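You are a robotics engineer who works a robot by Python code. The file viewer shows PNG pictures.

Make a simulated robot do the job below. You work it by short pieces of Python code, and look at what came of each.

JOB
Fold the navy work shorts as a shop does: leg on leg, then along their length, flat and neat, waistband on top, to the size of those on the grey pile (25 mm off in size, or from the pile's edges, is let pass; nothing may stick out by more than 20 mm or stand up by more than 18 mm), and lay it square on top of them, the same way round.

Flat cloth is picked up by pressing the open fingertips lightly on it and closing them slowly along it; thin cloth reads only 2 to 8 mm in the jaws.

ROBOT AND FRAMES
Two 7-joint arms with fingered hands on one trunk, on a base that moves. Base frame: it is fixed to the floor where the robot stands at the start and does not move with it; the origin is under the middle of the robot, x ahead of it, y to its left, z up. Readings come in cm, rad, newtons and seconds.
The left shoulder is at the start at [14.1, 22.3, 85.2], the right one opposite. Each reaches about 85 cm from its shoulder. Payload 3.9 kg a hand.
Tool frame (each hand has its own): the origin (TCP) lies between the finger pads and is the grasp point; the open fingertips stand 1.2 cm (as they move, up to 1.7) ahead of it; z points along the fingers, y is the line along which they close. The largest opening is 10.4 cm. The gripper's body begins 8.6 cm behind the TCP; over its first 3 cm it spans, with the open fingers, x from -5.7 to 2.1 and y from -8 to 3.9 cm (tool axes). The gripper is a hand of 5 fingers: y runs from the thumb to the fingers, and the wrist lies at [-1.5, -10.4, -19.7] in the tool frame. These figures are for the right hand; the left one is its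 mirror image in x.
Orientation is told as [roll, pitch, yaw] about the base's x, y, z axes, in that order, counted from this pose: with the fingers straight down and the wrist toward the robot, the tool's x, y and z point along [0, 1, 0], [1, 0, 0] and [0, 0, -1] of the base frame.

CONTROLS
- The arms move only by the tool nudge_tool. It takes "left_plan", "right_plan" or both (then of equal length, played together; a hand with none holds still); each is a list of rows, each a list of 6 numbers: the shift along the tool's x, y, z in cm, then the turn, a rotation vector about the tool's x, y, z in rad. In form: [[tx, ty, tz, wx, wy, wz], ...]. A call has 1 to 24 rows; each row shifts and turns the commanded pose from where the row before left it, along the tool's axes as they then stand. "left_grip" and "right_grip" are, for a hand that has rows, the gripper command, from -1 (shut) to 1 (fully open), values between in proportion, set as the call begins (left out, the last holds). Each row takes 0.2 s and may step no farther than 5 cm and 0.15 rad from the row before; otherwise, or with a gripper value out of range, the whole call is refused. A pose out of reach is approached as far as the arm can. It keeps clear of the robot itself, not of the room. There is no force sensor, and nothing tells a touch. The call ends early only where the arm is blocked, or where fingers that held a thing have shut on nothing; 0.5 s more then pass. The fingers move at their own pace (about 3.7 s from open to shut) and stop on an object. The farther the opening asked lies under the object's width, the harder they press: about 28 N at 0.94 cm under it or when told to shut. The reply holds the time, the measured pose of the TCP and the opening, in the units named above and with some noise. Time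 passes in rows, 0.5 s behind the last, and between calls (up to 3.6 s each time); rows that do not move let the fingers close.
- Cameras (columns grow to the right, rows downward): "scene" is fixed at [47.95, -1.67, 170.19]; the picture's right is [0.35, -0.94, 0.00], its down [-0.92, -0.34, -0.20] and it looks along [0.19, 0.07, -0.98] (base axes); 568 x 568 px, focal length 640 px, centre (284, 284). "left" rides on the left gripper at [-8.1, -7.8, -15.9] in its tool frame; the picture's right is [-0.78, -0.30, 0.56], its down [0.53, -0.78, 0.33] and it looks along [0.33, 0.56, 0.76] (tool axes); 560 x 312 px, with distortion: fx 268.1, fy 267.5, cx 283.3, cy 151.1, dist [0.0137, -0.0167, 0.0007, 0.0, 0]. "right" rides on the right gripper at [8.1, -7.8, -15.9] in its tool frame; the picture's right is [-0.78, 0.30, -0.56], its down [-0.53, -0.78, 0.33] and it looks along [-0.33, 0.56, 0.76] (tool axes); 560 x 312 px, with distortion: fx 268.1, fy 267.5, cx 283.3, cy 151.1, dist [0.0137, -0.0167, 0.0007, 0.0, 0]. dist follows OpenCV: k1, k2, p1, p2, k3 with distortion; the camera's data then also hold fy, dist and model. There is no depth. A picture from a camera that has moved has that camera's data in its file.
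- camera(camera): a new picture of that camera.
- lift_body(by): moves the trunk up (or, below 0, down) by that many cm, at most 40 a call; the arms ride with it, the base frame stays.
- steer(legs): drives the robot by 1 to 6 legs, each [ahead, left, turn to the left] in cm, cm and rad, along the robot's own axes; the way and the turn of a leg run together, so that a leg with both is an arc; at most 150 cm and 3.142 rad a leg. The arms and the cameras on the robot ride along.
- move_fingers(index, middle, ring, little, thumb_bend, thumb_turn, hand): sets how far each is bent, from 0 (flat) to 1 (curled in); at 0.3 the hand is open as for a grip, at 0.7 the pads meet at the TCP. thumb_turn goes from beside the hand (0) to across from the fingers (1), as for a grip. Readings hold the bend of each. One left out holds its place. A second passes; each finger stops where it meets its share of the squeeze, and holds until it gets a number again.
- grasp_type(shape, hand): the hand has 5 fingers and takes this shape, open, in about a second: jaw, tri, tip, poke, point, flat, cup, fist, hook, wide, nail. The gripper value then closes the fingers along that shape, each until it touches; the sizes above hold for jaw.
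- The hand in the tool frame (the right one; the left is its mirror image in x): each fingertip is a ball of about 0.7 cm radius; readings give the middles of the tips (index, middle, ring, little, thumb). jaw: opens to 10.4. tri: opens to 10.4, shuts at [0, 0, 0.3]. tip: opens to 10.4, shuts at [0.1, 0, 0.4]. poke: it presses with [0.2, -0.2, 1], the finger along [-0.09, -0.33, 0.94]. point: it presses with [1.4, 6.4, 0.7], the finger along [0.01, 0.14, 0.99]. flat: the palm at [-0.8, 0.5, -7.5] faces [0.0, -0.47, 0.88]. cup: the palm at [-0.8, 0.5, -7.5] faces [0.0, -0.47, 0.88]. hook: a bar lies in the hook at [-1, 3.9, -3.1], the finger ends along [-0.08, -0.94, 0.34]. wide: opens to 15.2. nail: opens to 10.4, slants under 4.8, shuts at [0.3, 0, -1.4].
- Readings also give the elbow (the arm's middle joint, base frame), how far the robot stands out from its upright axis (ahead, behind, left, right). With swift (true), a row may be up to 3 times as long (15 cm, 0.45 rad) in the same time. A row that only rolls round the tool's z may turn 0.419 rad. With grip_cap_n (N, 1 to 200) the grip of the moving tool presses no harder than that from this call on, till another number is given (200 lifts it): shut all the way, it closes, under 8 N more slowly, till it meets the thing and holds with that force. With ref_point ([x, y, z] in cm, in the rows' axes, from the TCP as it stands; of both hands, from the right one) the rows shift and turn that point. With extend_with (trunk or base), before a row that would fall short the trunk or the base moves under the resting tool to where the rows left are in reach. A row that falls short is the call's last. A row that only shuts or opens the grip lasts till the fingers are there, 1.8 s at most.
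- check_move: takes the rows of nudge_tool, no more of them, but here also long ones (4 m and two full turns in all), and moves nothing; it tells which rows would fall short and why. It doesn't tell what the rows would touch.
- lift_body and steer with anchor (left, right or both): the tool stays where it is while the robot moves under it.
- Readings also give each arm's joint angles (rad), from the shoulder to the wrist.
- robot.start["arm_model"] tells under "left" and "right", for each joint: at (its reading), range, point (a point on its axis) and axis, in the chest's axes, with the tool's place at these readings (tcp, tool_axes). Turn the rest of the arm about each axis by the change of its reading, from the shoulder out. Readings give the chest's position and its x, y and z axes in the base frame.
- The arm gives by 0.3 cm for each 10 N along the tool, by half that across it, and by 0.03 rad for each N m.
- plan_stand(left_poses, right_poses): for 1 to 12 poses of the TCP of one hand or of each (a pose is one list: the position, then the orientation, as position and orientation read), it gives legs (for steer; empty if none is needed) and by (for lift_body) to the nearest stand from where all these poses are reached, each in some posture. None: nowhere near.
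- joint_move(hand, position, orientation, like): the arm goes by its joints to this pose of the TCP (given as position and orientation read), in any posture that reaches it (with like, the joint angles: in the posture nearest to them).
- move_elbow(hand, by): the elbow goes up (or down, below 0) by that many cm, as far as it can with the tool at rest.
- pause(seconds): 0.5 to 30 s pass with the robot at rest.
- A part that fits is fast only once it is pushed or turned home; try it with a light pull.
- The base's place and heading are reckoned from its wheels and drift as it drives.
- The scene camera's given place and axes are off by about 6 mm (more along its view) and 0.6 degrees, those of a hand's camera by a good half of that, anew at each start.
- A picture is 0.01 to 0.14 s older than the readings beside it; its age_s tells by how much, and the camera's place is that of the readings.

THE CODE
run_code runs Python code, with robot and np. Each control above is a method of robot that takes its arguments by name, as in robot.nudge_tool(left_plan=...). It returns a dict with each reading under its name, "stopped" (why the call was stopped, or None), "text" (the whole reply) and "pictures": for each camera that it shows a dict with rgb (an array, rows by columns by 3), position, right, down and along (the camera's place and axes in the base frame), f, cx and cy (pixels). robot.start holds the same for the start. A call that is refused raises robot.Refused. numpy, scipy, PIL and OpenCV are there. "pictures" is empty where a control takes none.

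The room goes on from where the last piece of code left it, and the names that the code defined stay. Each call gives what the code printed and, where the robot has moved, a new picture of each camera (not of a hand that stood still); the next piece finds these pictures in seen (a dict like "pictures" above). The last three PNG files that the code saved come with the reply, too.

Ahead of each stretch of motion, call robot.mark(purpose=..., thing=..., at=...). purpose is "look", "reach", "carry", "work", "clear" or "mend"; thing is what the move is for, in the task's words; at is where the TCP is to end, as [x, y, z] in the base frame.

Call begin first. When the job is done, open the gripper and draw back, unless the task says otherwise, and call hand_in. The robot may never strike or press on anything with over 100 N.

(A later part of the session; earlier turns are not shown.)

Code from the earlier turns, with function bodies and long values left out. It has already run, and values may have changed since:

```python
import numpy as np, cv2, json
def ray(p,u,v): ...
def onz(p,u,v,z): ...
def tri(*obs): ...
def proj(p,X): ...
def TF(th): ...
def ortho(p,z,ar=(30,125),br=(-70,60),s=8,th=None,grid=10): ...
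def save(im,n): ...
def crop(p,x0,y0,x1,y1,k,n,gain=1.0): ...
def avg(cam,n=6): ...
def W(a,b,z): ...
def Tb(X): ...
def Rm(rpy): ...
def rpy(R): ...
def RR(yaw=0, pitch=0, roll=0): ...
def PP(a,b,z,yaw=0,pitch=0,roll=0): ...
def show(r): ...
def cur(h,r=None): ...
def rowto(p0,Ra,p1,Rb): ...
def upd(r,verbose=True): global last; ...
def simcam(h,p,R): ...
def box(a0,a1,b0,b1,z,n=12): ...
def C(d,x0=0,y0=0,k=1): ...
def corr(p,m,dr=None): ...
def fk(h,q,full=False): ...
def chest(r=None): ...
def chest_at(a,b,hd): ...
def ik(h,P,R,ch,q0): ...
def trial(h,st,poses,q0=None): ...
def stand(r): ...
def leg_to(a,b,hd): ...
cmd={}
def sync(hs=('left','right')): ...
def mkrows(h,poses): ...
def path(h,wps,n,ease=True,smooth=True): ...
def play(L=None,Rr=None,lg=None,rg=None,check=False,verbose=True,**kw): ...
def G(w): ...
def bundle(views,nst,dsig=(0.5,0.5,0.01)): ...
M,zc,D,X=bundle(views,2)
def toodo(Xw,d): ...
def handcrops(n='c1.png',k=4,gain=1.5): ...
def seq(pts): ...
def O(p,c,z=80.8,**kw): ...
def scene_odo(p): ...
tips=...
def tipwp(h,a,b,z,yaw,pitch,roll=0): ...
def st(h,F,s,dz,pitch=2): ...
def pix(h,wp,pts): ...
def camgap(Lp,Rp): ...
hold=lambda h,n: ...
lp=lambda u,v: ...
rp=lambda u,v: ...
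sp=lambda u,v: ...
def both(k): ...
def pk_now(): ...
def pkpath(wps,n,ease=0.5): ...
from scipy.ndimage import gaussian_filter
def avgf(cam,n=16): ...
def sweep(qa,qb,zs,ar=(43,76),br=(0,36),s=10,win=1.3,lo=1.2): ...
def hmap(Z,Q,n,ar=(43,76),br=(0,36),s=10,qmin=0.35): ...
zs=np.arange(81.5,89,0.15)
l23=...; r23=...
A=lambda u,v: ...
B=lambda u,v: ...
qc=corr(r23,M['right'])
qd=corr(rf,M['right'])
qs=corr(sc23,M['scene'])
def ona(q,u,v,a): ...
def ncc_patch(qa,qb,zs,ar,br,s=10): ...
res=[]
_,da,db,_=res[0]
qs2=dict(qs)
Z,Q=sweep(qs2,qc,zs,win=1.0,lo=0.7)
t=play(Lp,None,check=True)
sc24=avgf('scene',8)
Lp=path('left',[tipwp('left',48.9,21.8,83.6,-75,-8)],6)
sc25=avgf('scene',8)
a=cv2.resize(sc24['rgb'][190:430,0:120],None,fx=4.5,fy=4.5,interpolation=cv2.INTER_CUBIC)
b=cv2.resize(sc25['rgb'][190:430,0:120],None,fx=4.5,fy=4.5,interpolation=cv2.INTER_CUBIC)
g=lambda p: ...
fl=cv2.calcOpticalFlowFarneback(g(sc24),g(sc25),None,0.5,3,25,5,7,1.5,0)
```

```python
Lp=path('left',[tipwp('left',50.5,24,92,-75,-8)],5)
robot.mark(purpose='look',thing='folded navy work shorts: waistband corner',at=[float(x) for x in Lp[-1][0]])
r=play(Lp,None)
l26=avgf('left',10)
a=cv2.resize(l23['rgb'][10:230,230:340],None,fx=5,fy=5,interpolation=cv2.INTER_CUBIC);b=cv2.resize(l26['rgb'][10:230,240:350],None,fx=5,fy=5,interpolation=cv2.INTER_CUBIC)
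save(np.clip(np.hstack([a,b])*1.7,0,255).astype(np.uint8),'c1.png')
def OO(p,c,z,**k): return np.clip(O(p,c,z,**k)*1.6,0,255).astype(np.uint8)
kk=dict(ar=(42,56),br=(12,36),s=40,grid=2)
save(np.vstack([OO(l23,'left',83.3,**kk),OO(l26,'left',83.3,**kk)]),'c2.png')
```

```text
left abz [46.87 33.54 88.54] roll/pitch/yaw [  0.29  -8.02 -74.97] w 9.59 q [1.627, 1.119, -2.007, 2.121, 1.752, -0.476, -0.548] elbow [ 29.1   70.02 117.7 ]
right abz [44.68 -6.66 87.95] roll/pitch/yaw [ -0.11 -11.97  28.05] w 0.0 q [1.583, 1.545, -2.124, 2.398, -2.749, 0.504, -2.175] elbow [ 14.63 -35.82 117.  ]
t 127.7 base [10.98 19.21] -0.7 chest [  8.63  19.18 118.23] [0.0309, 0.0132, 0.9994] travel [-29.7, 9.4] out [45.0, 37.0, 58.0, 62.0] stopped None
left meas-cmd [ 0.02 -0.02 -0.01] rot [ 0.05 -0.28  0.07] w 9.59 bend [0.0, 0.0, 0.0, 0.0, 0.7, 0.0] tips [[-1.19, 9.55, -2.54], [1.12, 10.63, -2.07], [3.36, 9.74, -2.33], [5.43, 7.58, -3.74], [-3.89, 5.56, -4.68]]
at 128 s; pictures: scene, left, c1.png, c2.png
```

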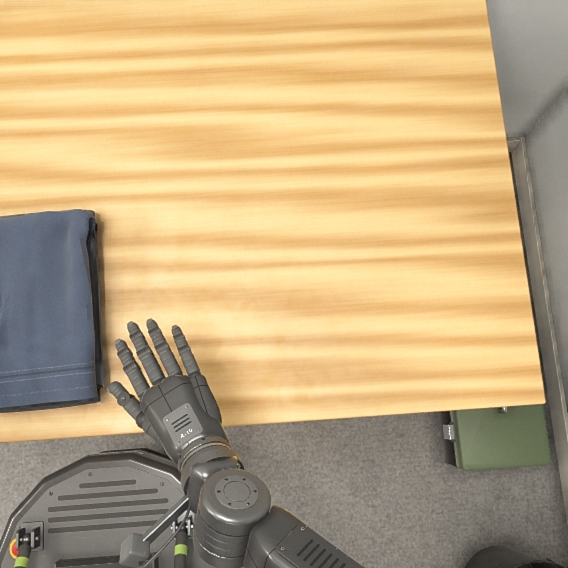

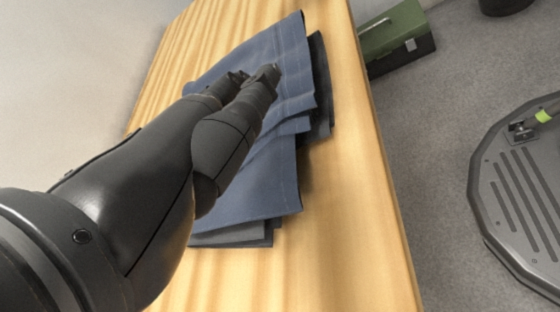

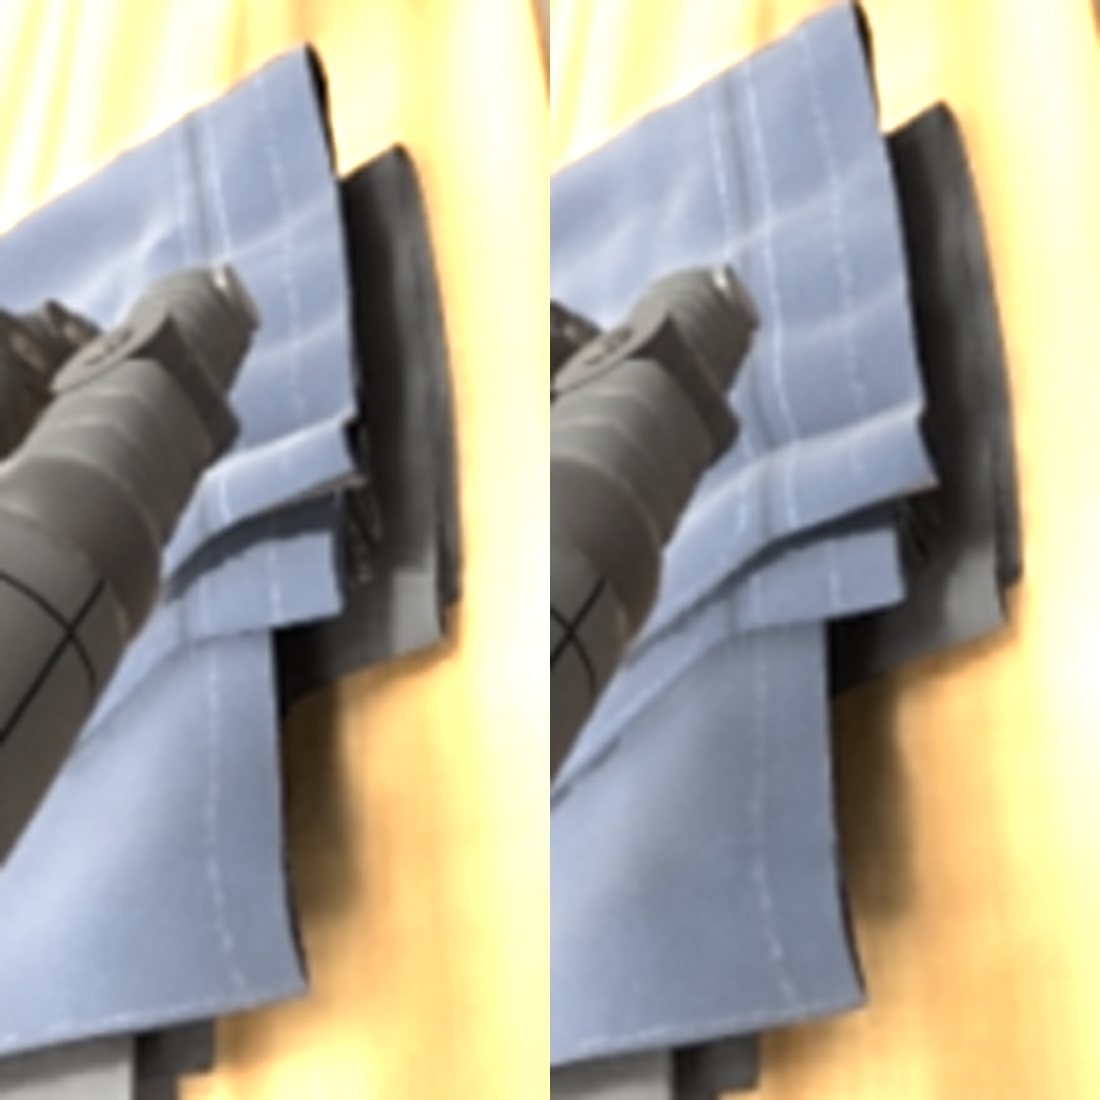

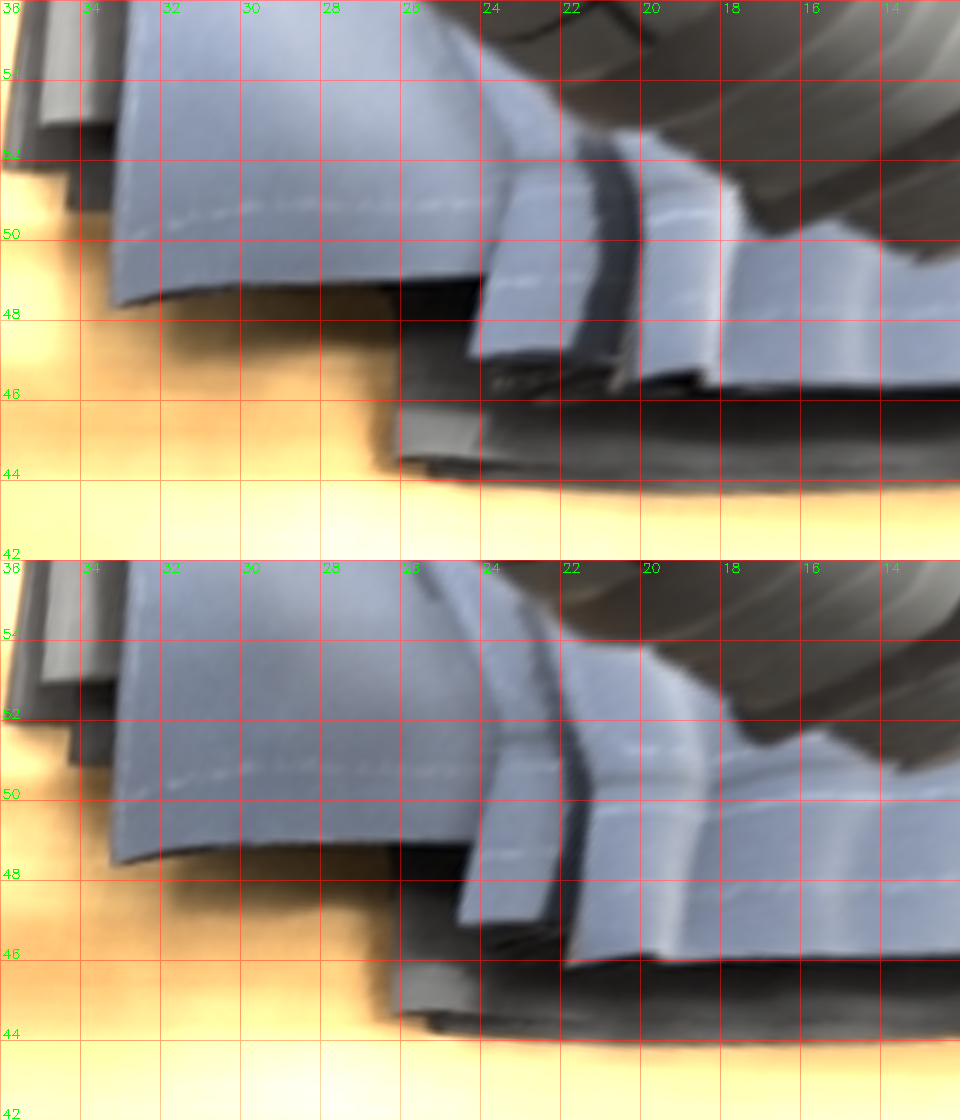

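```python
Lp=path('left',[tipwp('left',48.0,19.3,86.5,-75,-8),tipwp('left',48.0,19.3,83.15,-75,-8)],7)
Lp+=seq([tipwp('left',48.0+0.4*t,19.3+1.6*t,83.15,-75,-8) for t in (0,0.2,0.4,0.6,0.8,1,1)])
robot.mark(purpose='mend',thing='folded navy work shorts: waistband corner',at=[float(x) for x in Lp[-1][0]])
t=play(Lp,None,check=True)
if 'every row is in reach' in t:
    r=play(Lp,None);print(tips('left'))
    sc27=avgf('scene',8)
    fl=cv2.calcOpticalFlowFarneback(g(sc25),g(sc27),None,0.5,3,25,5,7,1.5,0)
    for y in (240,280,320,350,375,392): print(y,[np.round(fl[y,x].astype(float)*0.135,1).tolist() for x in (15,45,80)])
    a=cv2.resize(sc25['rgb'][190:430,0:120],None,fx=4.5,fy=4.5,interpolation=cv2.INTER_CUBIC);b=cv2.resize(sc27['rgb'][190:430,0:120],None,fx=4.5,fy=4.5,interpolation=cv2.INTER_CUBIC)
    save(np.clip(np.hstack([a,b])*1.7,0,255).astype(np.uint8),'c1.png')
```

```text
max step [(np.float64(2.02), np.float64(0.0))]
every row is in reach
left fingertips at the last pose, as now bent (base frame): [[33.2, 38.3, 83.5], [35.7, 38.9, 83.1], [36.8, 41.0, 83.3], [37.1, 44.2, 84.4], [28.4, 39.8, 85.1]]
left abz [44.79 30.4  79.7 ] roll/pitch/yaw [  0.4   -8.31 -75.03] w 9.59 q [1.48, 0.948, -2.161, 2.047, 1.281, -0.222, -0.182] elbow [ 33.3   66.93 114.5 ]
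right abz [44.68 -6.71 87.95] roll/pitch/yaw [ -0.11 -12.09  28.05] w 0.0 q [1.583, 1.545, -2.124, 2.398, -2.752, 0.504, -2.173] elbow [ 14.72 -35.86 117.1 ]
t 130.7 base [10.98 19.21] -0.7 chest [  8.61  19.13 118.26] [0.0308, 0.0127, 0.9994] travel [-29.7, 9.4] out [45.0, 37.0, 56.0, 62.0] stopped None
left meas-cmd [ 0.03 -0.06  0.  ] rot [-0.19 -0.46  0.03] w 9.59 bend [0.0, 0.0, 0.0, 0.0, 0.7, 0.0] tips [[-1.19, 9.55, -2.54], [0.99, 10.66, -1.95], [3.16, 9.74, -2.39], [5.43, 7.58, -3.74], [-3.89, 5.56, -4.68]]
[[45.97 21.31 83.58]
 [48.38 20.73 83.18]
 [50.22 22.24 83.49]
 [51.8  25.07 84.53]
 [42.24 24.72 85.11]]
240 [[-0.0, 0.0], [-0.0, 0.0], [-0.1, 0.2]]
280 [[-0.0, 0.0], [-0.0, 0.0], [-0.2, 0.3]]
320 [[-0.2, 0.1], [-0.1, 0.0], [-0.3, 0.2]]
350 [[-0.2, 0.1], [-0.1, 0.1], [-0.4, 0.3]]
375 [[-0.4, 0.2], [-0.4, 0.2], [-0.4, 0.3]]
392 [[-0.4, 0.1], [-0.5, 0.2], [-0.4, 0.2]]
at 131 s; pictures: scene, left, c1.png
```

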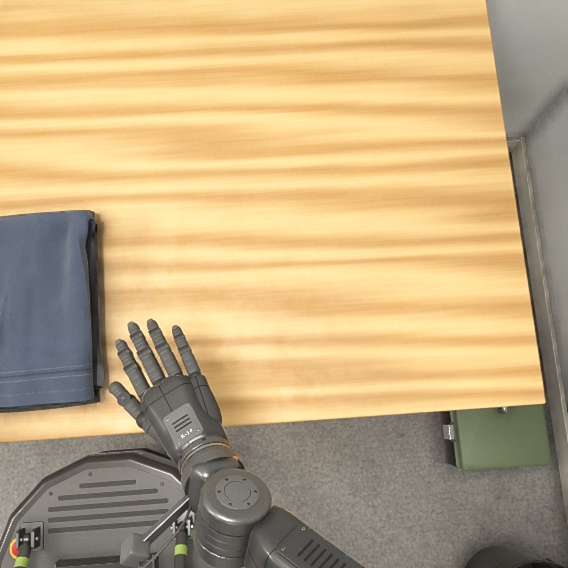

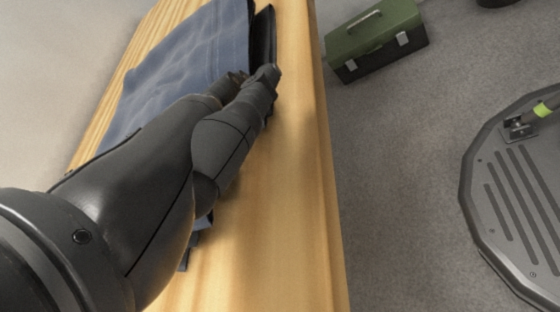

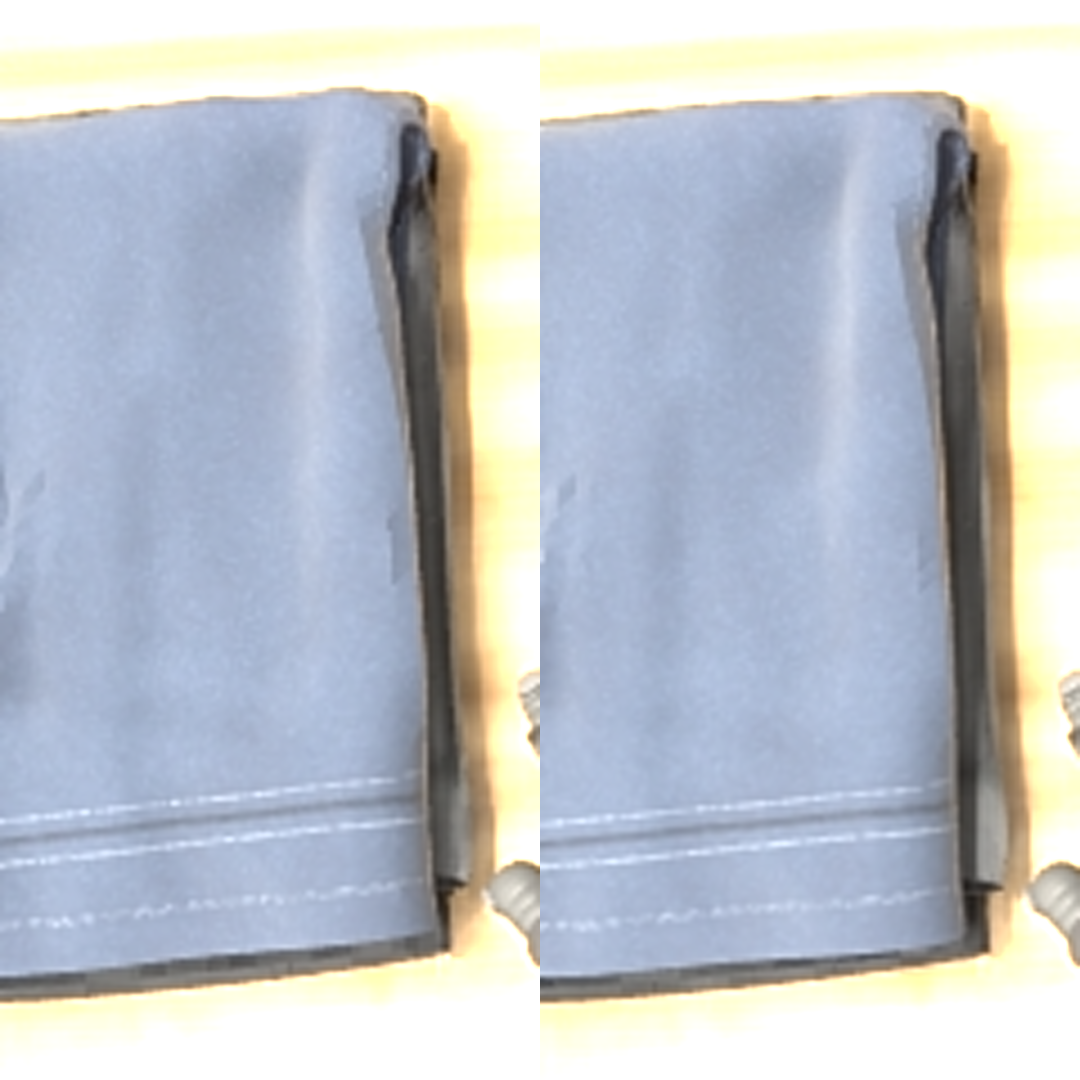

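```python
Rp=path('right',[tipwp('right',53.8,5.5,88.5,12,-15),tipwp('right',54,6.3,83.2,10,-15)],10)+seq([tipwp('right',54,6.3,83.0,10,-15)]*2)
Lp=[cmd['left']]*8+seq([tipwp('left',48.4,20.9,z,-75,-8) for z in (82.9,82.6,82.5,82.5)])
print(camgap(Lp,Rp))
t=play(Lp,Rp,check=True)
if 'every row is in reach' in t:
    robot.mark(purpose='work',thing='folded navy work shorts: pat flat',at=[float(x) for x in Rp[-1][0]])
    r=play(Lp,Rp);print(tips('left'));print(tips('right'))
```

```text
[41.5 38.9 36.1 33.2 30.7 28.9 27.8 27.  26.6 26.6 26.6 26.6]
max step [(np.float64(0.3), np.float64(0.0)), (np.float64(2.24), np.float64(0.054))]
right hand would fall short: row 5, 6, 7, 8, 9 (row 5: joint 4, 5, 7 at its end (1 is at the shoulder); short by 1.8 cm and 0.035 rad; another posture of the arm reaches the last pose; with extend_with the robot looks for a place from which the rows are in reach)
left fingertips at the last pose, as now bent (base frame): [[33.2, 38.3, 82.8], [35.7, 38.9, 82.3], [36.8, 41.0, 82.6], [37.1, 44.2, 83.7], [28.4, 39.8, 84.4]]
right fingertips at the last pose, as now bent (base frame): [[44.5, 29.1, 83.2], [46.7, 27.8, 82.9], [47.1, 25.5, 83.2], [46.3, 22.3, 83.9], [39.3, 29.0, 84.4]]
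at 131 s; pictures: scene
```

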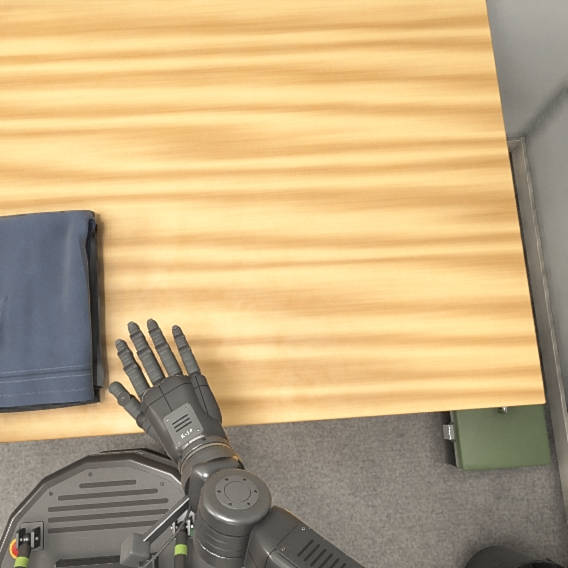

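```python
import io,contextlib
def ok(L,R):
    with contextlib.redirect_stdout(io.StringIO()): t=play(L,R,check=True)
    return t.split('\n')[0][:130]
for yaw in (30,20,10,0,-15):
    for pit in (-15,-8,0):
        Rp=path('right',[tipwp('right',53.8,5.5,88.5,yaw,pit),tipwp('right',54,6.3,82.8,yaw,pit)],10)
        print(yaw,pit,ok(None,Rp))
```

```text
30 -15 every row is in reach
30 -8 every row is in reach
30 0 every row is in reach
20 -15 right hand would fall short: row 6, 7, 9 (row 6: joint 5, 7 at its end (1 is at the shoulder); short by 0.7 cm and 0.0 rad; anothe
20 -8 right hand would fall short: row 7, 9, 10 (row 7: joint 5 at its end (1 is at the shoulder); short by 0.4 cm and 0.0 rad; another 
20 0 every row is in reach
10 -15 right hand would fall short: row 4, 5, 6, 7, 8, 10 (row 4: joint 4, 5 at its end (1 is at the shoulder); short by 2.4 cm and 0.07 
10 -8 right hand would fall short: row 4, 6, 7, 8, 9, 10 (row 4: joint 4, 5 at its end (1 is at the shoulder); short by 2.3 cm and 0.07 
10 0 right hand would fall short: row 10 (row 10: joint 5 at its end (1 is at the shoulder); short by 0.4 cm and 0.0 rad; another postu
0 -15 right hand would fall short: row 3, 4, 5, 6, 7, 8, 9 (row 3: joint 4 at its end (1 is at the shoulder); short by 1.8 cm and 0.07 r
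0 -8 right hand would fall short: row 3, 4, 5, 6, 7, 8, 9, 10 (row 3: joint 4, 5 at its end (1 is at the shoulder); short by 1.8 cm and
0 0 right hand would fall short: row 3, 4, 5, 8, 9, 10 (row 3: joint 4, 5 at its end (1 is at the shoulder); short by 1.6 cm and 0.07 
-15 -15 right hand would fall short: row 2, 3, 4, 5, 6, 7, 8, 9, 10 (row 2: joint 4 at its end (1 is at the shoulder); short by 0.4 cm and
-15 -8 right hand would fall short: row 2, 3, 4, 5, 6, 7, 8, 9, 10 (row 2: joint 4 at its end (1 is at the shoulder); short by 0.4 cm and
-15 0 right hand would fall short: row 3, 4, 5, 6, 7, 8, 9, 10 (row 3: joint 4, 5 at its end (1 is at the shoulder); short by 2.9 cm and
at 131 s; pictures: scene
```

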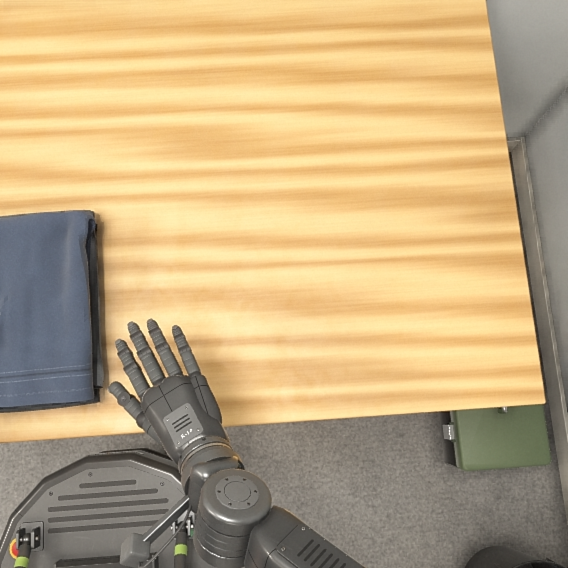

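```python
Rp=path('right',[tipwp('right',53.4,6.5,88.5,30,-15),tipwp('right',53.3,7.3,83.2,30,-15)],10)+seq([tipwp('right',53.3,7.3,83.0,30,-15)]*2)
Lp=[cmd['left']]*8+seq([tipwp('left',48.4,20.9,z,-75,-8) for z in (82.9,82.6,82.5,82.5)])
print(camgap(Lp,Rp));t=ok(Lp,Rp);print(t)
if 'every row is in reach' in t:
    robot.mark(purpose='work',thing='folded navy work shorts: pat flat',at=[float(x) for x in Rp[-1][0]])
    r=play(Lp,Rp);print(tips('left'));print(tips('right'))
```

```text
[42.2 40.6 38.9 37.1 35.6 34.7 34.2 33.8 33.7 33.7 33.7 33.7]
every row is in reach
left abz [44.72 30.38 79.19] roll/pitch/yaw [  0.52  -8.82 -75.26] w 9.59 q [1.463, 0.944, -2.157, 2.035, 1.29, -0.208, -0.204] elbow [ 33.26  66.84 114.1 ]
right abz [44.41  3.42 78.54] roll/pitch/yaw [ -0.   -15.7   29.77] w 0.0 q [-0.168, 0.789, -0.468, 2.264, -2.868, 0.75, -2.779] elbow [  9.28 -25.75  94.5 ]
t 134.6 base [10.98 19.21] -0.7 chest [  8.56  19.22 118.22] [0.0302, 0.0133, 0.9995] travel [-29.7, 9.4] out [44.0, 37.0, 56.0, 53.0] stopped None
left meas-cmd [-0.03 -0.08  0.14] rot [-0.67 -0.7  -0.18] w 9.59 bend [0.0, 0.0, 0.0, 0.0, 0.7, 0.0] tips [[-1.19, 9.55, -2.54], [1.12, 10.71, -2.1], [3.28, 9.77, -2.52], [5.43, 7.58, -3.74], [-3.89, 5.56, -4.68]]
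right meas-cmd [0.05 0.05 0.19] rot [ 0.35 -0.61 -0.23] w 0.0 bend [0.0, 0.0, 0.0, 0.01, 0.7, 0.0] tips [[1.18, 9.76, -2.55], [-1.05, 10.72, -2.19], [-3.32, 9.83, -2.45], [-5.51, 7.48, -3.75], [4.0, 5.68, -4.68]]
[[45.85 21.32 83.15]
 [48.4  20.74 82.92]
 [50.23 22.25 83.21]
 [51.7  25.07 84.1 ]
 [42.14 24.76 84.63]]
[[51.38  8.77 83.64]
 [53.37  7.34 83.55]
 [53.69  4.91 83.56]
 [52.51  1.71 84.17]
 [46.07  8.98 84.58]]
at 135 s; pictures: scene, right, left
```

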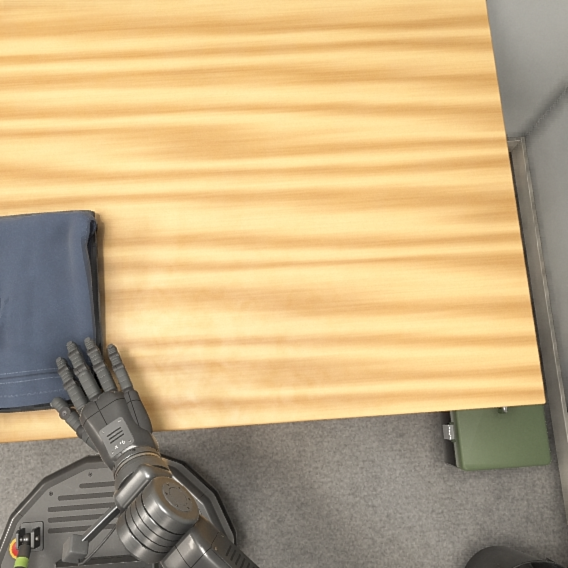

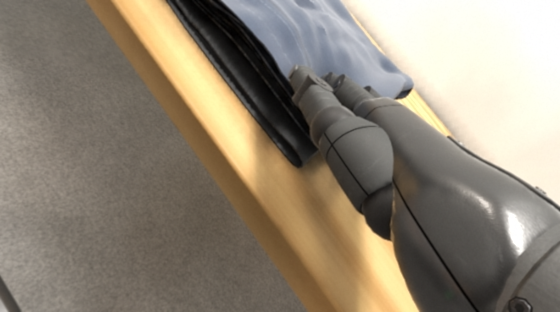

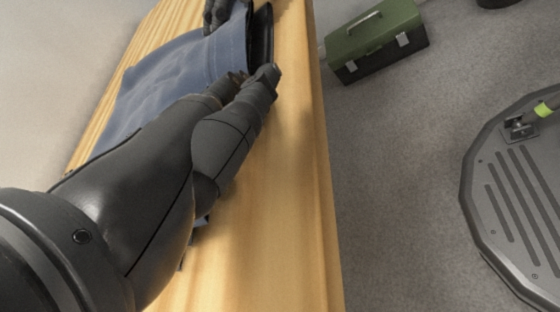

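```python
def pat(h,a0,b0,a1,b1,yaw,pit,z=83.1,n=13,pit0=None):
    return path(h,[tipwp(h,a0,b0,87,yaw,pit if pit0 is None else pit0),tipwp(h,(a0+a1)/2,(b0+b1)/2,89.5,yaw,pit),tipwp(h,a1,b1,87.5,yaw,pit),tipwp(h,a1,b1,z,yaw,pit)],n,ease=True)+seq([tipwp(h,a1,b1,z,yaw,pit)])
Lp=pat('left',48.4,20.9,69.6,22.3,-75,-14,n=15,pit0=-9);Rp=pat('right',53.3,7.3,62.3,7.6,30,-15,n=15)
print(camgap(Lp,Rp));t=ok(Lp,Rp);print(t)
if 'every row is in reach' in t:
    robot.mark(purpose='work',thing='folded navy work shorts: pat flat',at=[float(x) for x in Rp[-1][0]])
    r=play(Lp,Rp);print(tips('left'));print(tips('right'))
```

```text
[33.8 33.9 34.  34.3 34.9 35.5 36.1 36.6 37.1 37.8 38.6 39.  39.  39.
 39.  39. ]
every row is in reach
left abz [66.19 31.35 78.8 ] roll/pitch/yaw [  0.29 -14.5  -74.86] w 0.0 q [1.176, 0.621, -1.56, 1.1, 2.325, -0.73, -1.375] elbow [ 38.35  58.64 106.6 ]
right abz [53.49  3.76 78.65] roll/pitch/yaw [  0.   -15.7   29.82] w 9.59 q [0.215, 0.778, -0.658, 2.026, -2.714, 0.745, -2.775] elbow [ 18.16 -25.24  94.6 ]
t 138.3 base [10.98 19.21] -0.7 chest [  8.7   19.2  118.23] [0.0313, 0.0136, 0.9994] travel [-29.7, 9.4] out [63.0, 37.0, 46.0, 52.0] stopped None
left meas-cmd [ 0.13 -0.1   0.2 ] rot [-0.41 -0.4   0.21] w 0.0 bend [0.0, 0.0, 0.0, 0.0, 0.7, 0.0] tips [[-1.22, 9.68, -2.59], [1.05, 10.78, -2.26], [3.28, 9.77, -2.52], [5.43, 7.58, -3.74], [-3.89, 5.56, -4.68]]
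right meas-cmd [0.13 0.08 0.2 ] rot [ 0.35 -0.61 -0.18] w 9.59 bend [0.0, 0.0, 0.0, 0.01, 0.7, 0.0] tips [[1.18, 9.76, -2.55], [-0.98, 10.83, -2.1], [-3.32, 9.83, -2.45], [-5.51, 7.48, -3.75], [4.0, 5.68, -4.68]]
[[67.28 22.61 83.72]
 [69.77 22.1  83.69]
 [71.65 23.69 83.7 ]
 [73.08 26.59 84.34]
 [63.51 26.26 84.7 ]]
[[60.45  9.11 83.75]
 [62.53  7.81 83.6 ]
 [62.77  5.25 83.67]
 [61.6   2.05 84.28]
 [55.14  9.32 84.69]]
at 138 s; pictures: scene, right, left
```

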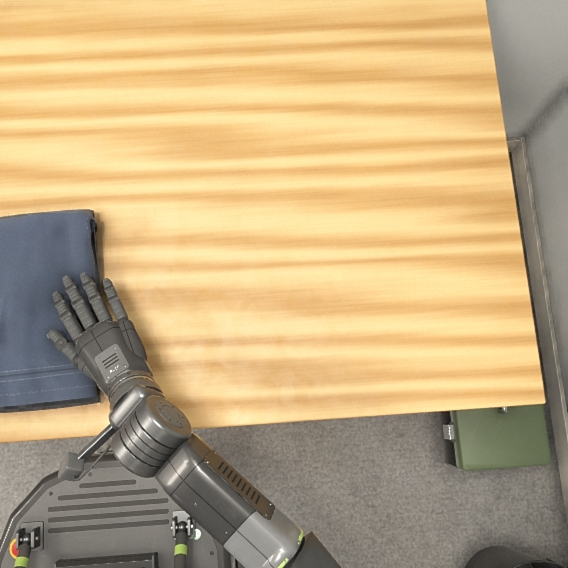

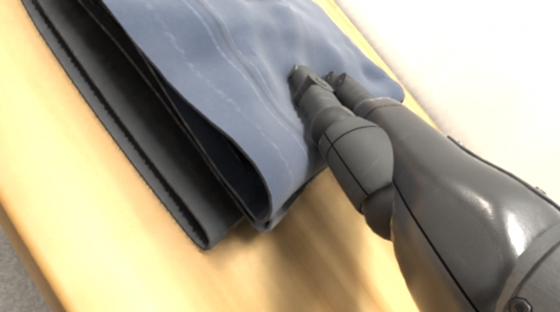

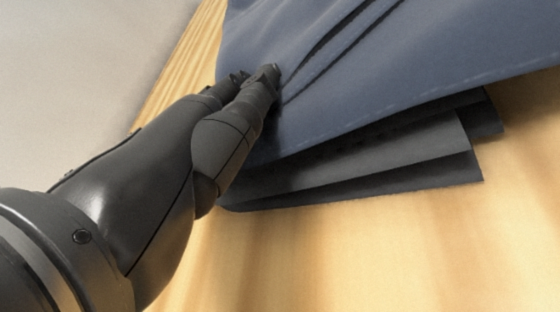

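```python
Lp=pat('left',69.6,22.3,69.6,14.5,-75,-14,n=11);Rp=pat('right',62.3,7.6,70.8,7.6,30,-15,n=11)
print(camgap(Lp,Rp));t=ok(Lp,Rp);print(t)
if 'every row is in reach' in t:
    robot.mark(purpose='work',thing='folded navy work shorts: pat flat',at=[float(x) for x in Rp[-1][0]])
    r=play(Lp,Rp);print(tips('left'));print(tips('right'))
    Lp=path('left',[tipwp('left',69.3,15.5,89,-72,-14),(55,31,107,0,15,0)],15);Rp=path('right',[tipwp('right',70.3,7.2,89,28,-15),(55,0,107,0,15,0)],15)
    print(camgap(Lp,Rp));t=play(Lp,Rp,check=True)
    if 'every row is in reach' in t:
        robot.mark(purpose='clear',thing='folded navy work shorts',at=[float(x) for x in Rp[-1][0]])
        r=play(Lp,Rp)
        l28=avgf('left');r28=avgf('right');sc28=avgf('scene',8)
        u8=lambda x:np.clip(x,0,255).astype(np.uint8)
        kq=dict(ar=(40,80),br=(-2,40),s=22,grid=5)
        save(u8(O(l28,'left',84,**kq)*1.5),'c1.png');save(u8(O(r28,'right',84,**kq)*1.1),'c2.png')
        Z,Q=sweep(corr(l28,M['left']),corr(r28,M['right']),zs);hmap(Z,Q,'h1.png')
```

```text
[39.  39.  39.  37.7 34.9 32.2 29.5 28.7 28.7 28.7 28.7 28.7]
every row is in reach
left abz [66.24 23.59 78.76] roll/pitch/yaw [  0.29 -14.61 -74.86] w 0.0 q [1.208, 0.485, -1.623, 1.107, 2.26, -0.613, -1.236] elbow [ 40.53  54.71 106.5 ]
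right abz [62.    3.73 78.6 ] roll/pitch/yaw [  0.   -15.58  29.82] w 9.59 q [0.564, 0.749, -0.897, 1.74, -2.564, 0.649, -2.777] elbow [ 26.   -24.37  97.2 ]
t 141.5 base [10.98 19.22] -0.7 chest [  8.74  19.18 118.27] [0.0315, 0.0135, 0.9994] travel [-29.7, 9.4] out [63.0, 37.0, 43.0, 52.0] stopped None
left meas-cmd [ 0.18 -0.06  0.16] rot [-0.52 -0.43  0.21] w 0.0 bend [0.0, 0.0, 0.0, 0.0, 0.7, 0.0] tips [[-1.22, 9.68, -2.59], [0.96, 10.71, -2.08], [3.28, 9.77, -2.52], [5.43, 7.58, -3.74], [-3.89, 5.56, -4.68]]
right meas-cmd [0.14 0.06 0.15] rot [ 0.29 -0.51 -0.18] w 9.59 bend [0.0, 0.0, 0.0, 0.01, 0.7, 0.0] tips [[1.18, 9.76, -2.55], [-1.06, 10.7, -1.99], [-3.16, 9.69, -2.13], [-5.51, 7.48, -3.75], [4.0, 5.68, -4.68]]
[[67.33 14.86 83.7 ]
 [69.73 14.35 83.48]
 [71.7  15.94 83.68]
 [73.13 18.84 84.32]
 [63.56 18.51 84.67]]
[[68.98  9.09 83.68]
 [71.01  7.67 83.39]
 [71.18  5.35 83.25]
 [70.12  2.03 84.22]
 [63.67  9.3  84.63]]
[28.7 28.7 28.5 28.2 27.4 26.3 24.8 22.9 20.9 18.9 17.1 15.8 15.  14.7
 14.8]
max step [(np.float64(2.84), np.float64(0.152)), (np.float64(2.53), np.float64(0.088))]
every row is in reach
left fingertips at the last pose, as now bent (base frame): [[47.1, 53.8, 107.0], [47.0, 56.1, 106.2], [45.3, 57.9, 106.9], [42.8, 59.2, 108.6], [45.1, 49.8, 110.1]]
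right fingertips at the last pose, as now bent (base frame): [[58.8, 27.7, 107.0], [60.5, 25.9, 106.3], [60.7, 23.7, 106.9], [59.9, 20.8, 108.6], [54.6, 28.9, 110.1]]
Traceback (most recent call last):
  File "code73", line 11, in <module>
    r=play(Lp,Rp)
  File "code18", line 31, in play
    r=robot.nudge_tool(**a,**kw)
Refused: row 11 steps farther than a row can; nothing moved
at 142 s; pictures: scene, right, left
```

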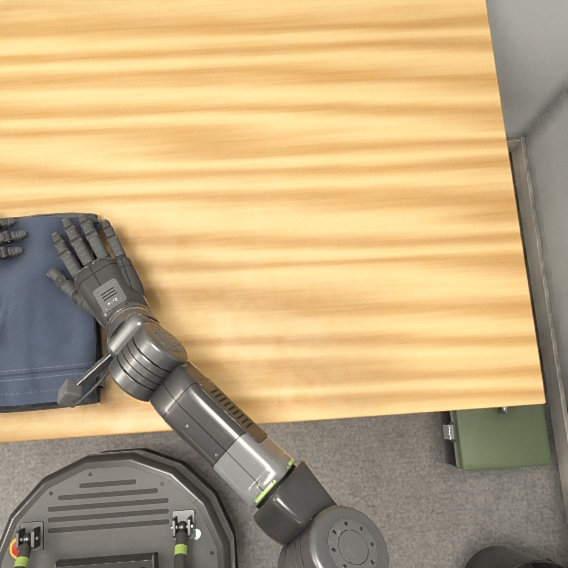

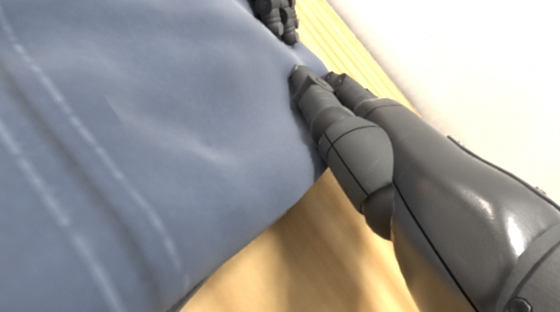

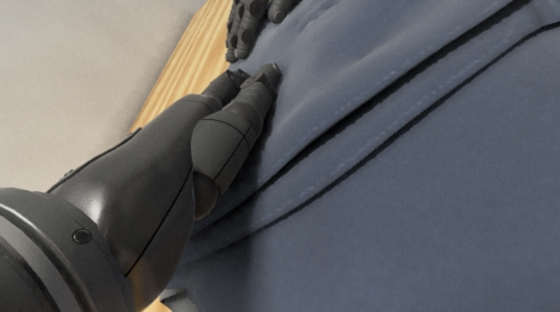

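```python
Lp=path('left',[tipwp('left',69.3,15.5,89,-72,-14),(55,32,110,0,18,0)],18);Rp=path('right',[tipwp('right',70.3,7.2,89,28,-15),(55,2,110,0,18,0)],18)
print(camgap(Lp,Rp));t=play(Lp,Rp,check=True)
if 'every row is in reach' in t:
    robot.mark(purpose='clear',thing='folded navy work shorts',at=[float(x) for x in Rp[-1][0]])
    r=play(Lp,Rp)
    l28=avgf('left');r28=avgf('right');sc28=avgf('scene',8)
    u8=lambda x:np.clip(x,0,255).astype(np.uint8)
    kq=dict(ar=(40,80),br=(-2,40),s=22,grid=5)
    save(u8(O(l28,'left',84,**kq)*1.5),'c1.png');save(u8(O(r28,'right',84,**kq)*1.1),'c2.png')
    Z,Q=sweep(corr(l28,M['left']),corr(r28,M['right']),zs);hmap(Z,Q,'h1.png')
```

```text
[28.7 28.7 28.6 28.4 28.  27.3 26.3 25.  23.4 21.7 19.8 18.1 16.5 15.2
 14.4 13.9 13.7 13.8]
max step [(np.float64(2.55), np.float64(0.128)), (np.float64(2.3), np.float64(0.076))]
every row is in reach
left fingertips at the last pose, as now bent (base frame): [[46.5, 54.6, 109.3], [46.3, 57.1, 108.6], [44.9, 58.7, 109.3], [42.4, 60.1, 111.2], [44.9, 50.9, 112.7]]
right fingertips at the last pose, as now bent (base frame): [[57.8, 29.5, 109.4], [59.5, 27.7, 108.6], [59.7, 25.4, 109.3], [59.1, 22.7, 111.2], [53.9, 30.8, 112.7]]
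left abz [ 54.98  32.05 109.94] roll/pitch/yaw [-0.17 17.99 -0.14] w 9.59 q [2.393, 0.585, -2.147, 1.845, 1.873, -1.187, 1.098] elbow [ 33.68  58.   137.4 ]
right abz [ 54.93   2.08 110.01] roll/pitch/yaw [-0.17 18.11  0.26] w 9.59 q [1.517, 0.677, -0.991, 1.85, -1.813, 1.941, -2.122] elbow [ 38.86 -22.58 116.9 ]
t 148.7 base [10.98 19.21] -0.7 chest [  8.83  19.2  118.2 ] [0.0324, 0.0141, 0.9994] travel [-29.7, 9.4] out [56.0, 37.0, 46.0, 49.0] stopped None
left meas-cmd [-0.02  0.05 -0.06] rot [-0.16 -0.01 -0.09] w 9.59 bend [0.01, 0.0, 0.0, 0.0, 0.7, 0.0] tips [[-1.22, 9.54, -2.51], [1.1, 10.6, -1.85], [3.38, 9.77, -2.33], [5.43, 7.58, -3.74], [-3.89, 5.56, -4.68]]
right meas-cmd [-0.07  0.08  0.01] rot [-0.16  0.11  0.31] w 9.59 bend [0.01, 0.0, 0.01, 0.01, 0.7, 0.0] tips [[1.23, 9.59, -2.57], [-1.06, 10.64, -2.05], [-3.16, 9.46, -2.02], [-5.51, 7.48, -3.75], [4.0, 5.68, -4.68]]
at 149 s; pictures: scene, right, left, c1.png, c2.png, h1.png
```

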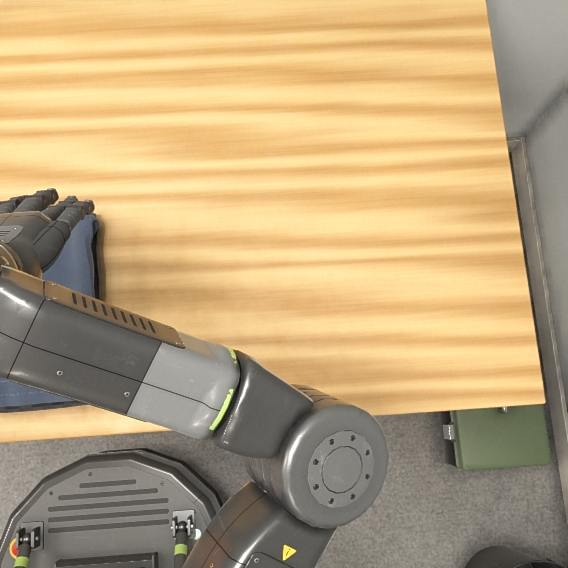

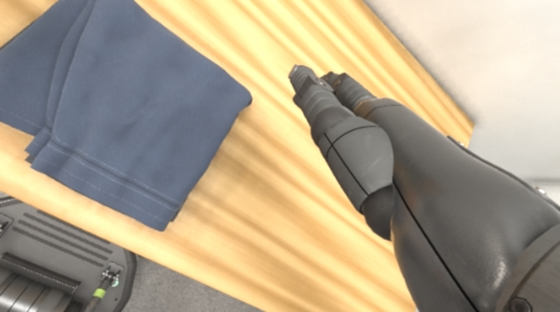

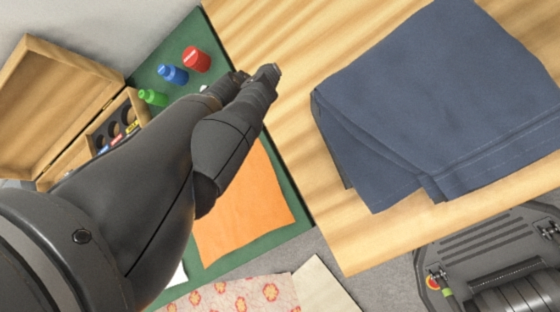

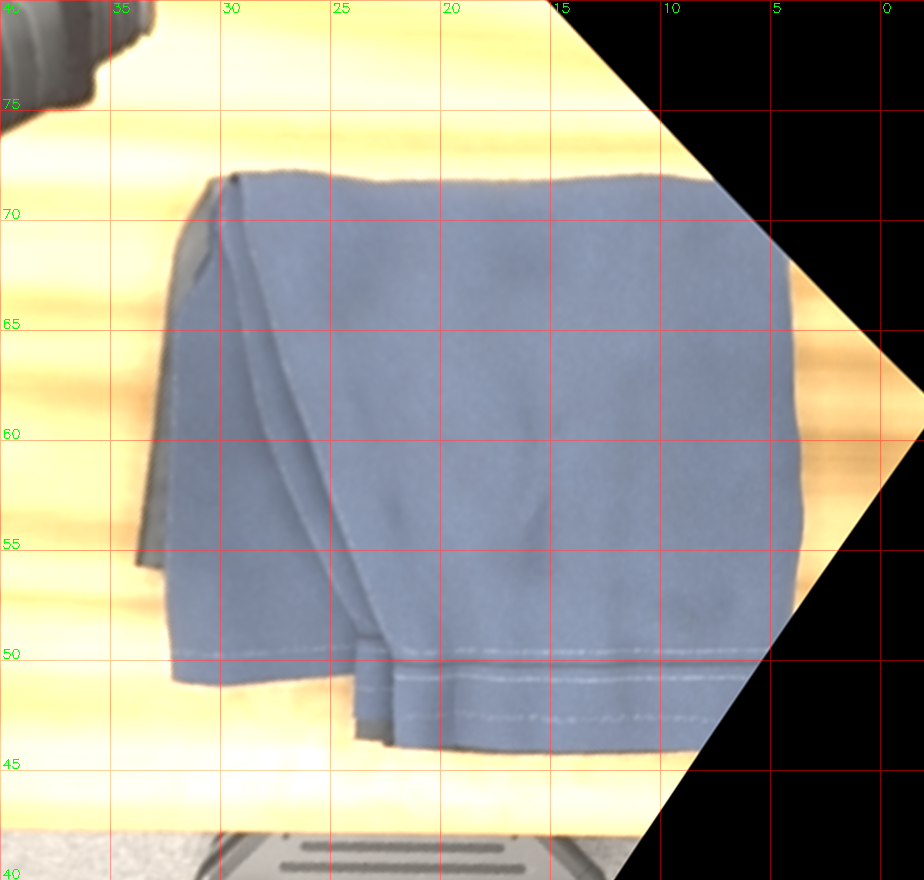

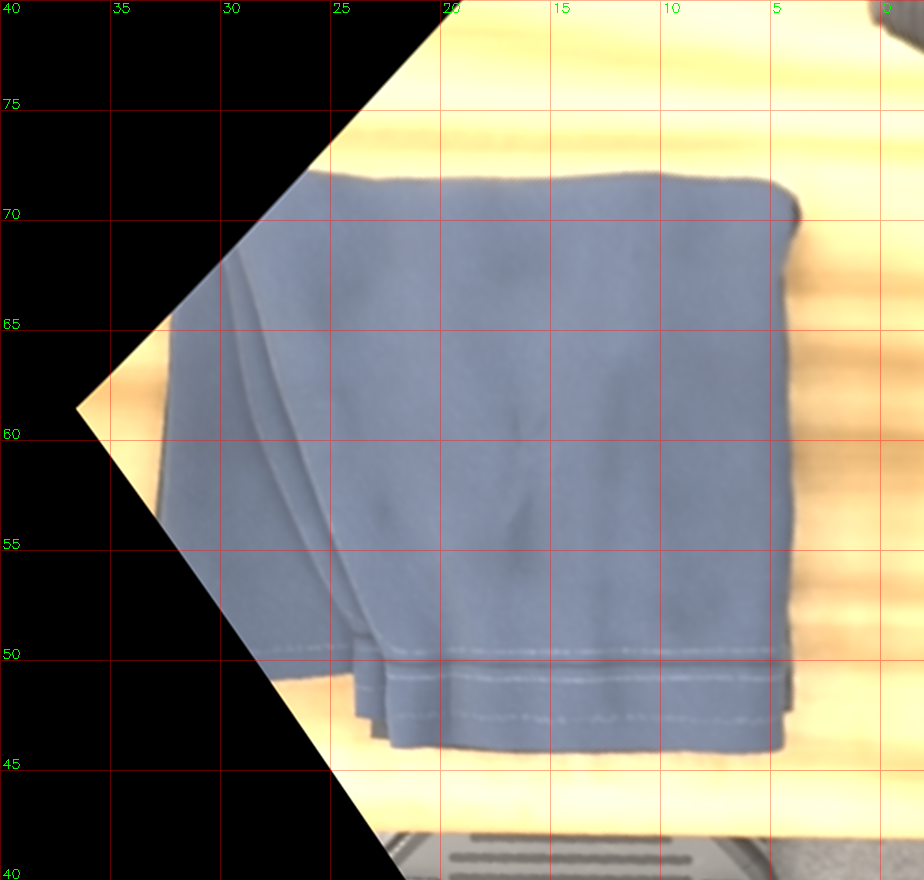

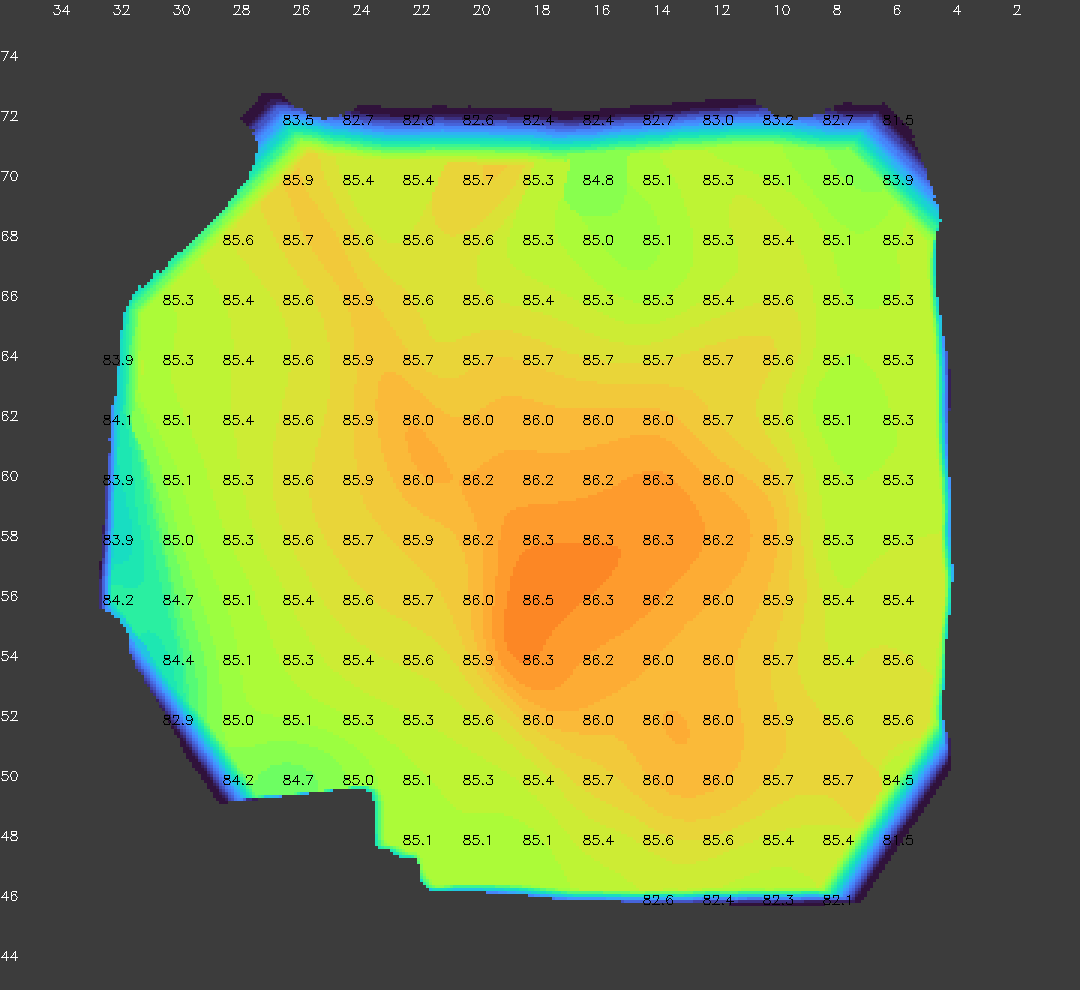

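```python
Lp=path('left',[tipwp('left',57.3,13.5,90,-70,-20),tipwp('left',57.3,12.3,83.1,-72,-20)],17)+seq([tipwp('left',57.3,12.3,83.0,-72,-20)]*2)
print(camgap(Lp,[cmd['right']]*len(Lp)));t=play(Lp,None,check=True)
if 'every row is in reach' in t:
    robot.mark(purpose='work',thing='folded navy work shorts: pat flat',at=[float(x) for x in Lp[-1][0]])
    r=play(Lp,None);print(tips('left'))
```

```text
[13.7 14.1 15.2 17.  19.2 21.8 24.4 27.  29.5 31.9 34.2 36.2 38.  39.6
 41.2 42.8 44.1 44.2 44.2]
max step [(np.float64(2.71), np.float64(0.144))]
every row is in reach
left fingertips at the last pose, as now bent (base frame): [[44.8, 34.0, 83.1], [47.3, 34.7, 82.9], [48.3, 36.8, 83.1], [48.3, 40.1, 83.6], [39.7, 35.4, 83.8]]
left abz [53.5  20.72 77.9 ] roll/pitch/yaw [  0.17 -21.37 -72.22] w 0.0 q [1.347, 0.644, -2.068, 1.684, 0.569, 0.066, 0.639] elbow [ 39.16  59.48 110.3 ]
right abz [ 54.95   2.09 109.99] roll/pitch/yaw [-0.17 18.11  0.26] w 9.59 q [1.517, 0.677, -0.991, 1.848, -1.815, 1.941, -2.126] elbow [ 38.86 -22.58 116.8 ]
t 153.0 base [10.98 19.22] -0.7 chest [  8.76  19.24 118.2 ] [0.0318, 0.0142, 0.9994] travel [-29.7, 9.4] out [56.0, 37.0, 48.0, 49.0] stopped None
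left meas-cmd [ 0.05 -0.05  0.39] rot [-1.26 -0.57 -0.16] w 0.0 bend [0.0, 0.0, 0.0, 0.0, 0.7, 0.0] tips [[-1.18, 9.71, -2.6], [1.14, 10.73, -2.12], [3.22, 9.79, -2.52], [5.43, 7.58, -3.74], [-3.96, 5.68, -4.68]]
[[54.84 12.64 83.86]
 [57.39 12.28 83.79]
 [59.06 13.89 83.82]
 [60.39 16.95 84.16]
 [50.81 16.09 84.32]]
at 153 s; pictures: scene, left
```

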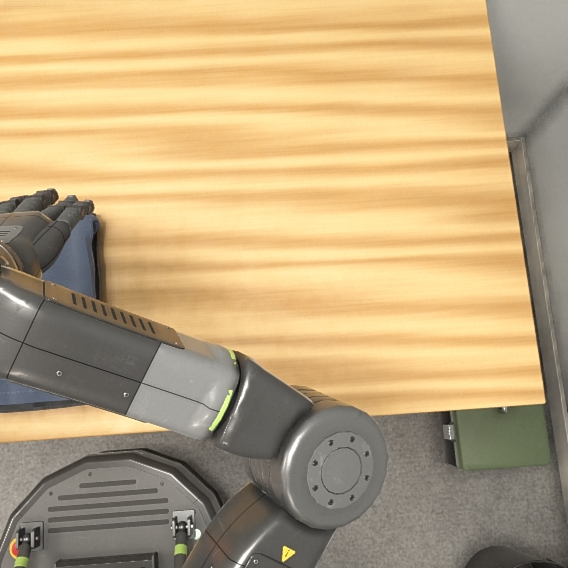

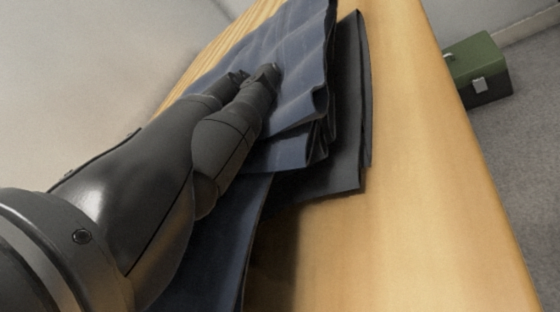

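```python
Lp=path('left',[tipwp('left',57.3,12.8,89,-72,-18),(55,32,110,0,18,0)],19)
print(camgap(Lp,[cmd['right']]*len(Lp)));t=play(Lp,None,check=True)
if 'every row is in reach' in t:
    robot.mark(purpose='clear',thing='folded navy work shorts',at=[float(x) for x in Lp[-1][0]])
    r=play(Lp,None)
    l29=avgf('left');r29=avgf('right')
    save(u8(O(l29,'left',84,**kq)*1.5),'c1.png');save(u8(O(r29,'right',84,**kq)*1.1),'c2.png')
    Z,Q=sweep(corr(l29,M['left']),corr(r29,M['right']),zs,win=0.9);hmap(Z,Q,'h1.png')
```

```text
[42.9 41.4 39.6 38.  36.1 34.2 32.1 30.  27.8 25.6 23.4 21.2 19.1 17.2
 15.6 14.4 13.8 13.6 13.8]
max step [(np.float64(2.43), np.float64(0.133))]
every row is in reach
left fingertips at the last pose, as now bent (base frame): [[46.5, 54.6, 109.4], [46.4, 57.1, 108.8], [44.7, 58.8, 109.2], [42.3, 60.1, 111.2], [45.0, 50.8, 112.7]]
left abz [ 54.89  32.01 109.99] roll/pitch/yaw [-0.17 17.88 -0.14] w 0.0 q [2.412, 0.578, -2.166, 1.847, 1.887, -1.173, 1.094] elbow [ 33.46  57.77 137.8 ]
right abz [ 54.97   2.04 109.99] roll/pitch/yaw [-0.17 18.11  0.26] w 9.59 q [1.518, 0.677, -0.99, 1.85, -1.813, 1.943, -2.124] elbow [ 38.86 -22.58 116.8 ]
t 158.5 base [10.98 19.21] -0.7 chest [  8.86  19.2  118.14] [0.033, 0.0143, 0.9994] travel [-29.7, 9.4] out [56.0, 37.0, 46.0, 49.0] stopped None
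left meas-cmd [-0.11  0.01 -0.01] rot [-0.16 -0.12 -0.09] w 0.0 bend [0.0, 0.0, 0.01, 0.0, 0.32, 0.0] tips [[-1.17, 9.64, -2.43], [1.13, 10.58, -1.9], [3.13, 9.71, -2.42], [5.55, 7.57, -3.6], [-4.1, 5.58, -4.7]]
at 158 s; pictures: scene, left, c1.png, c2.png, h1.png
```

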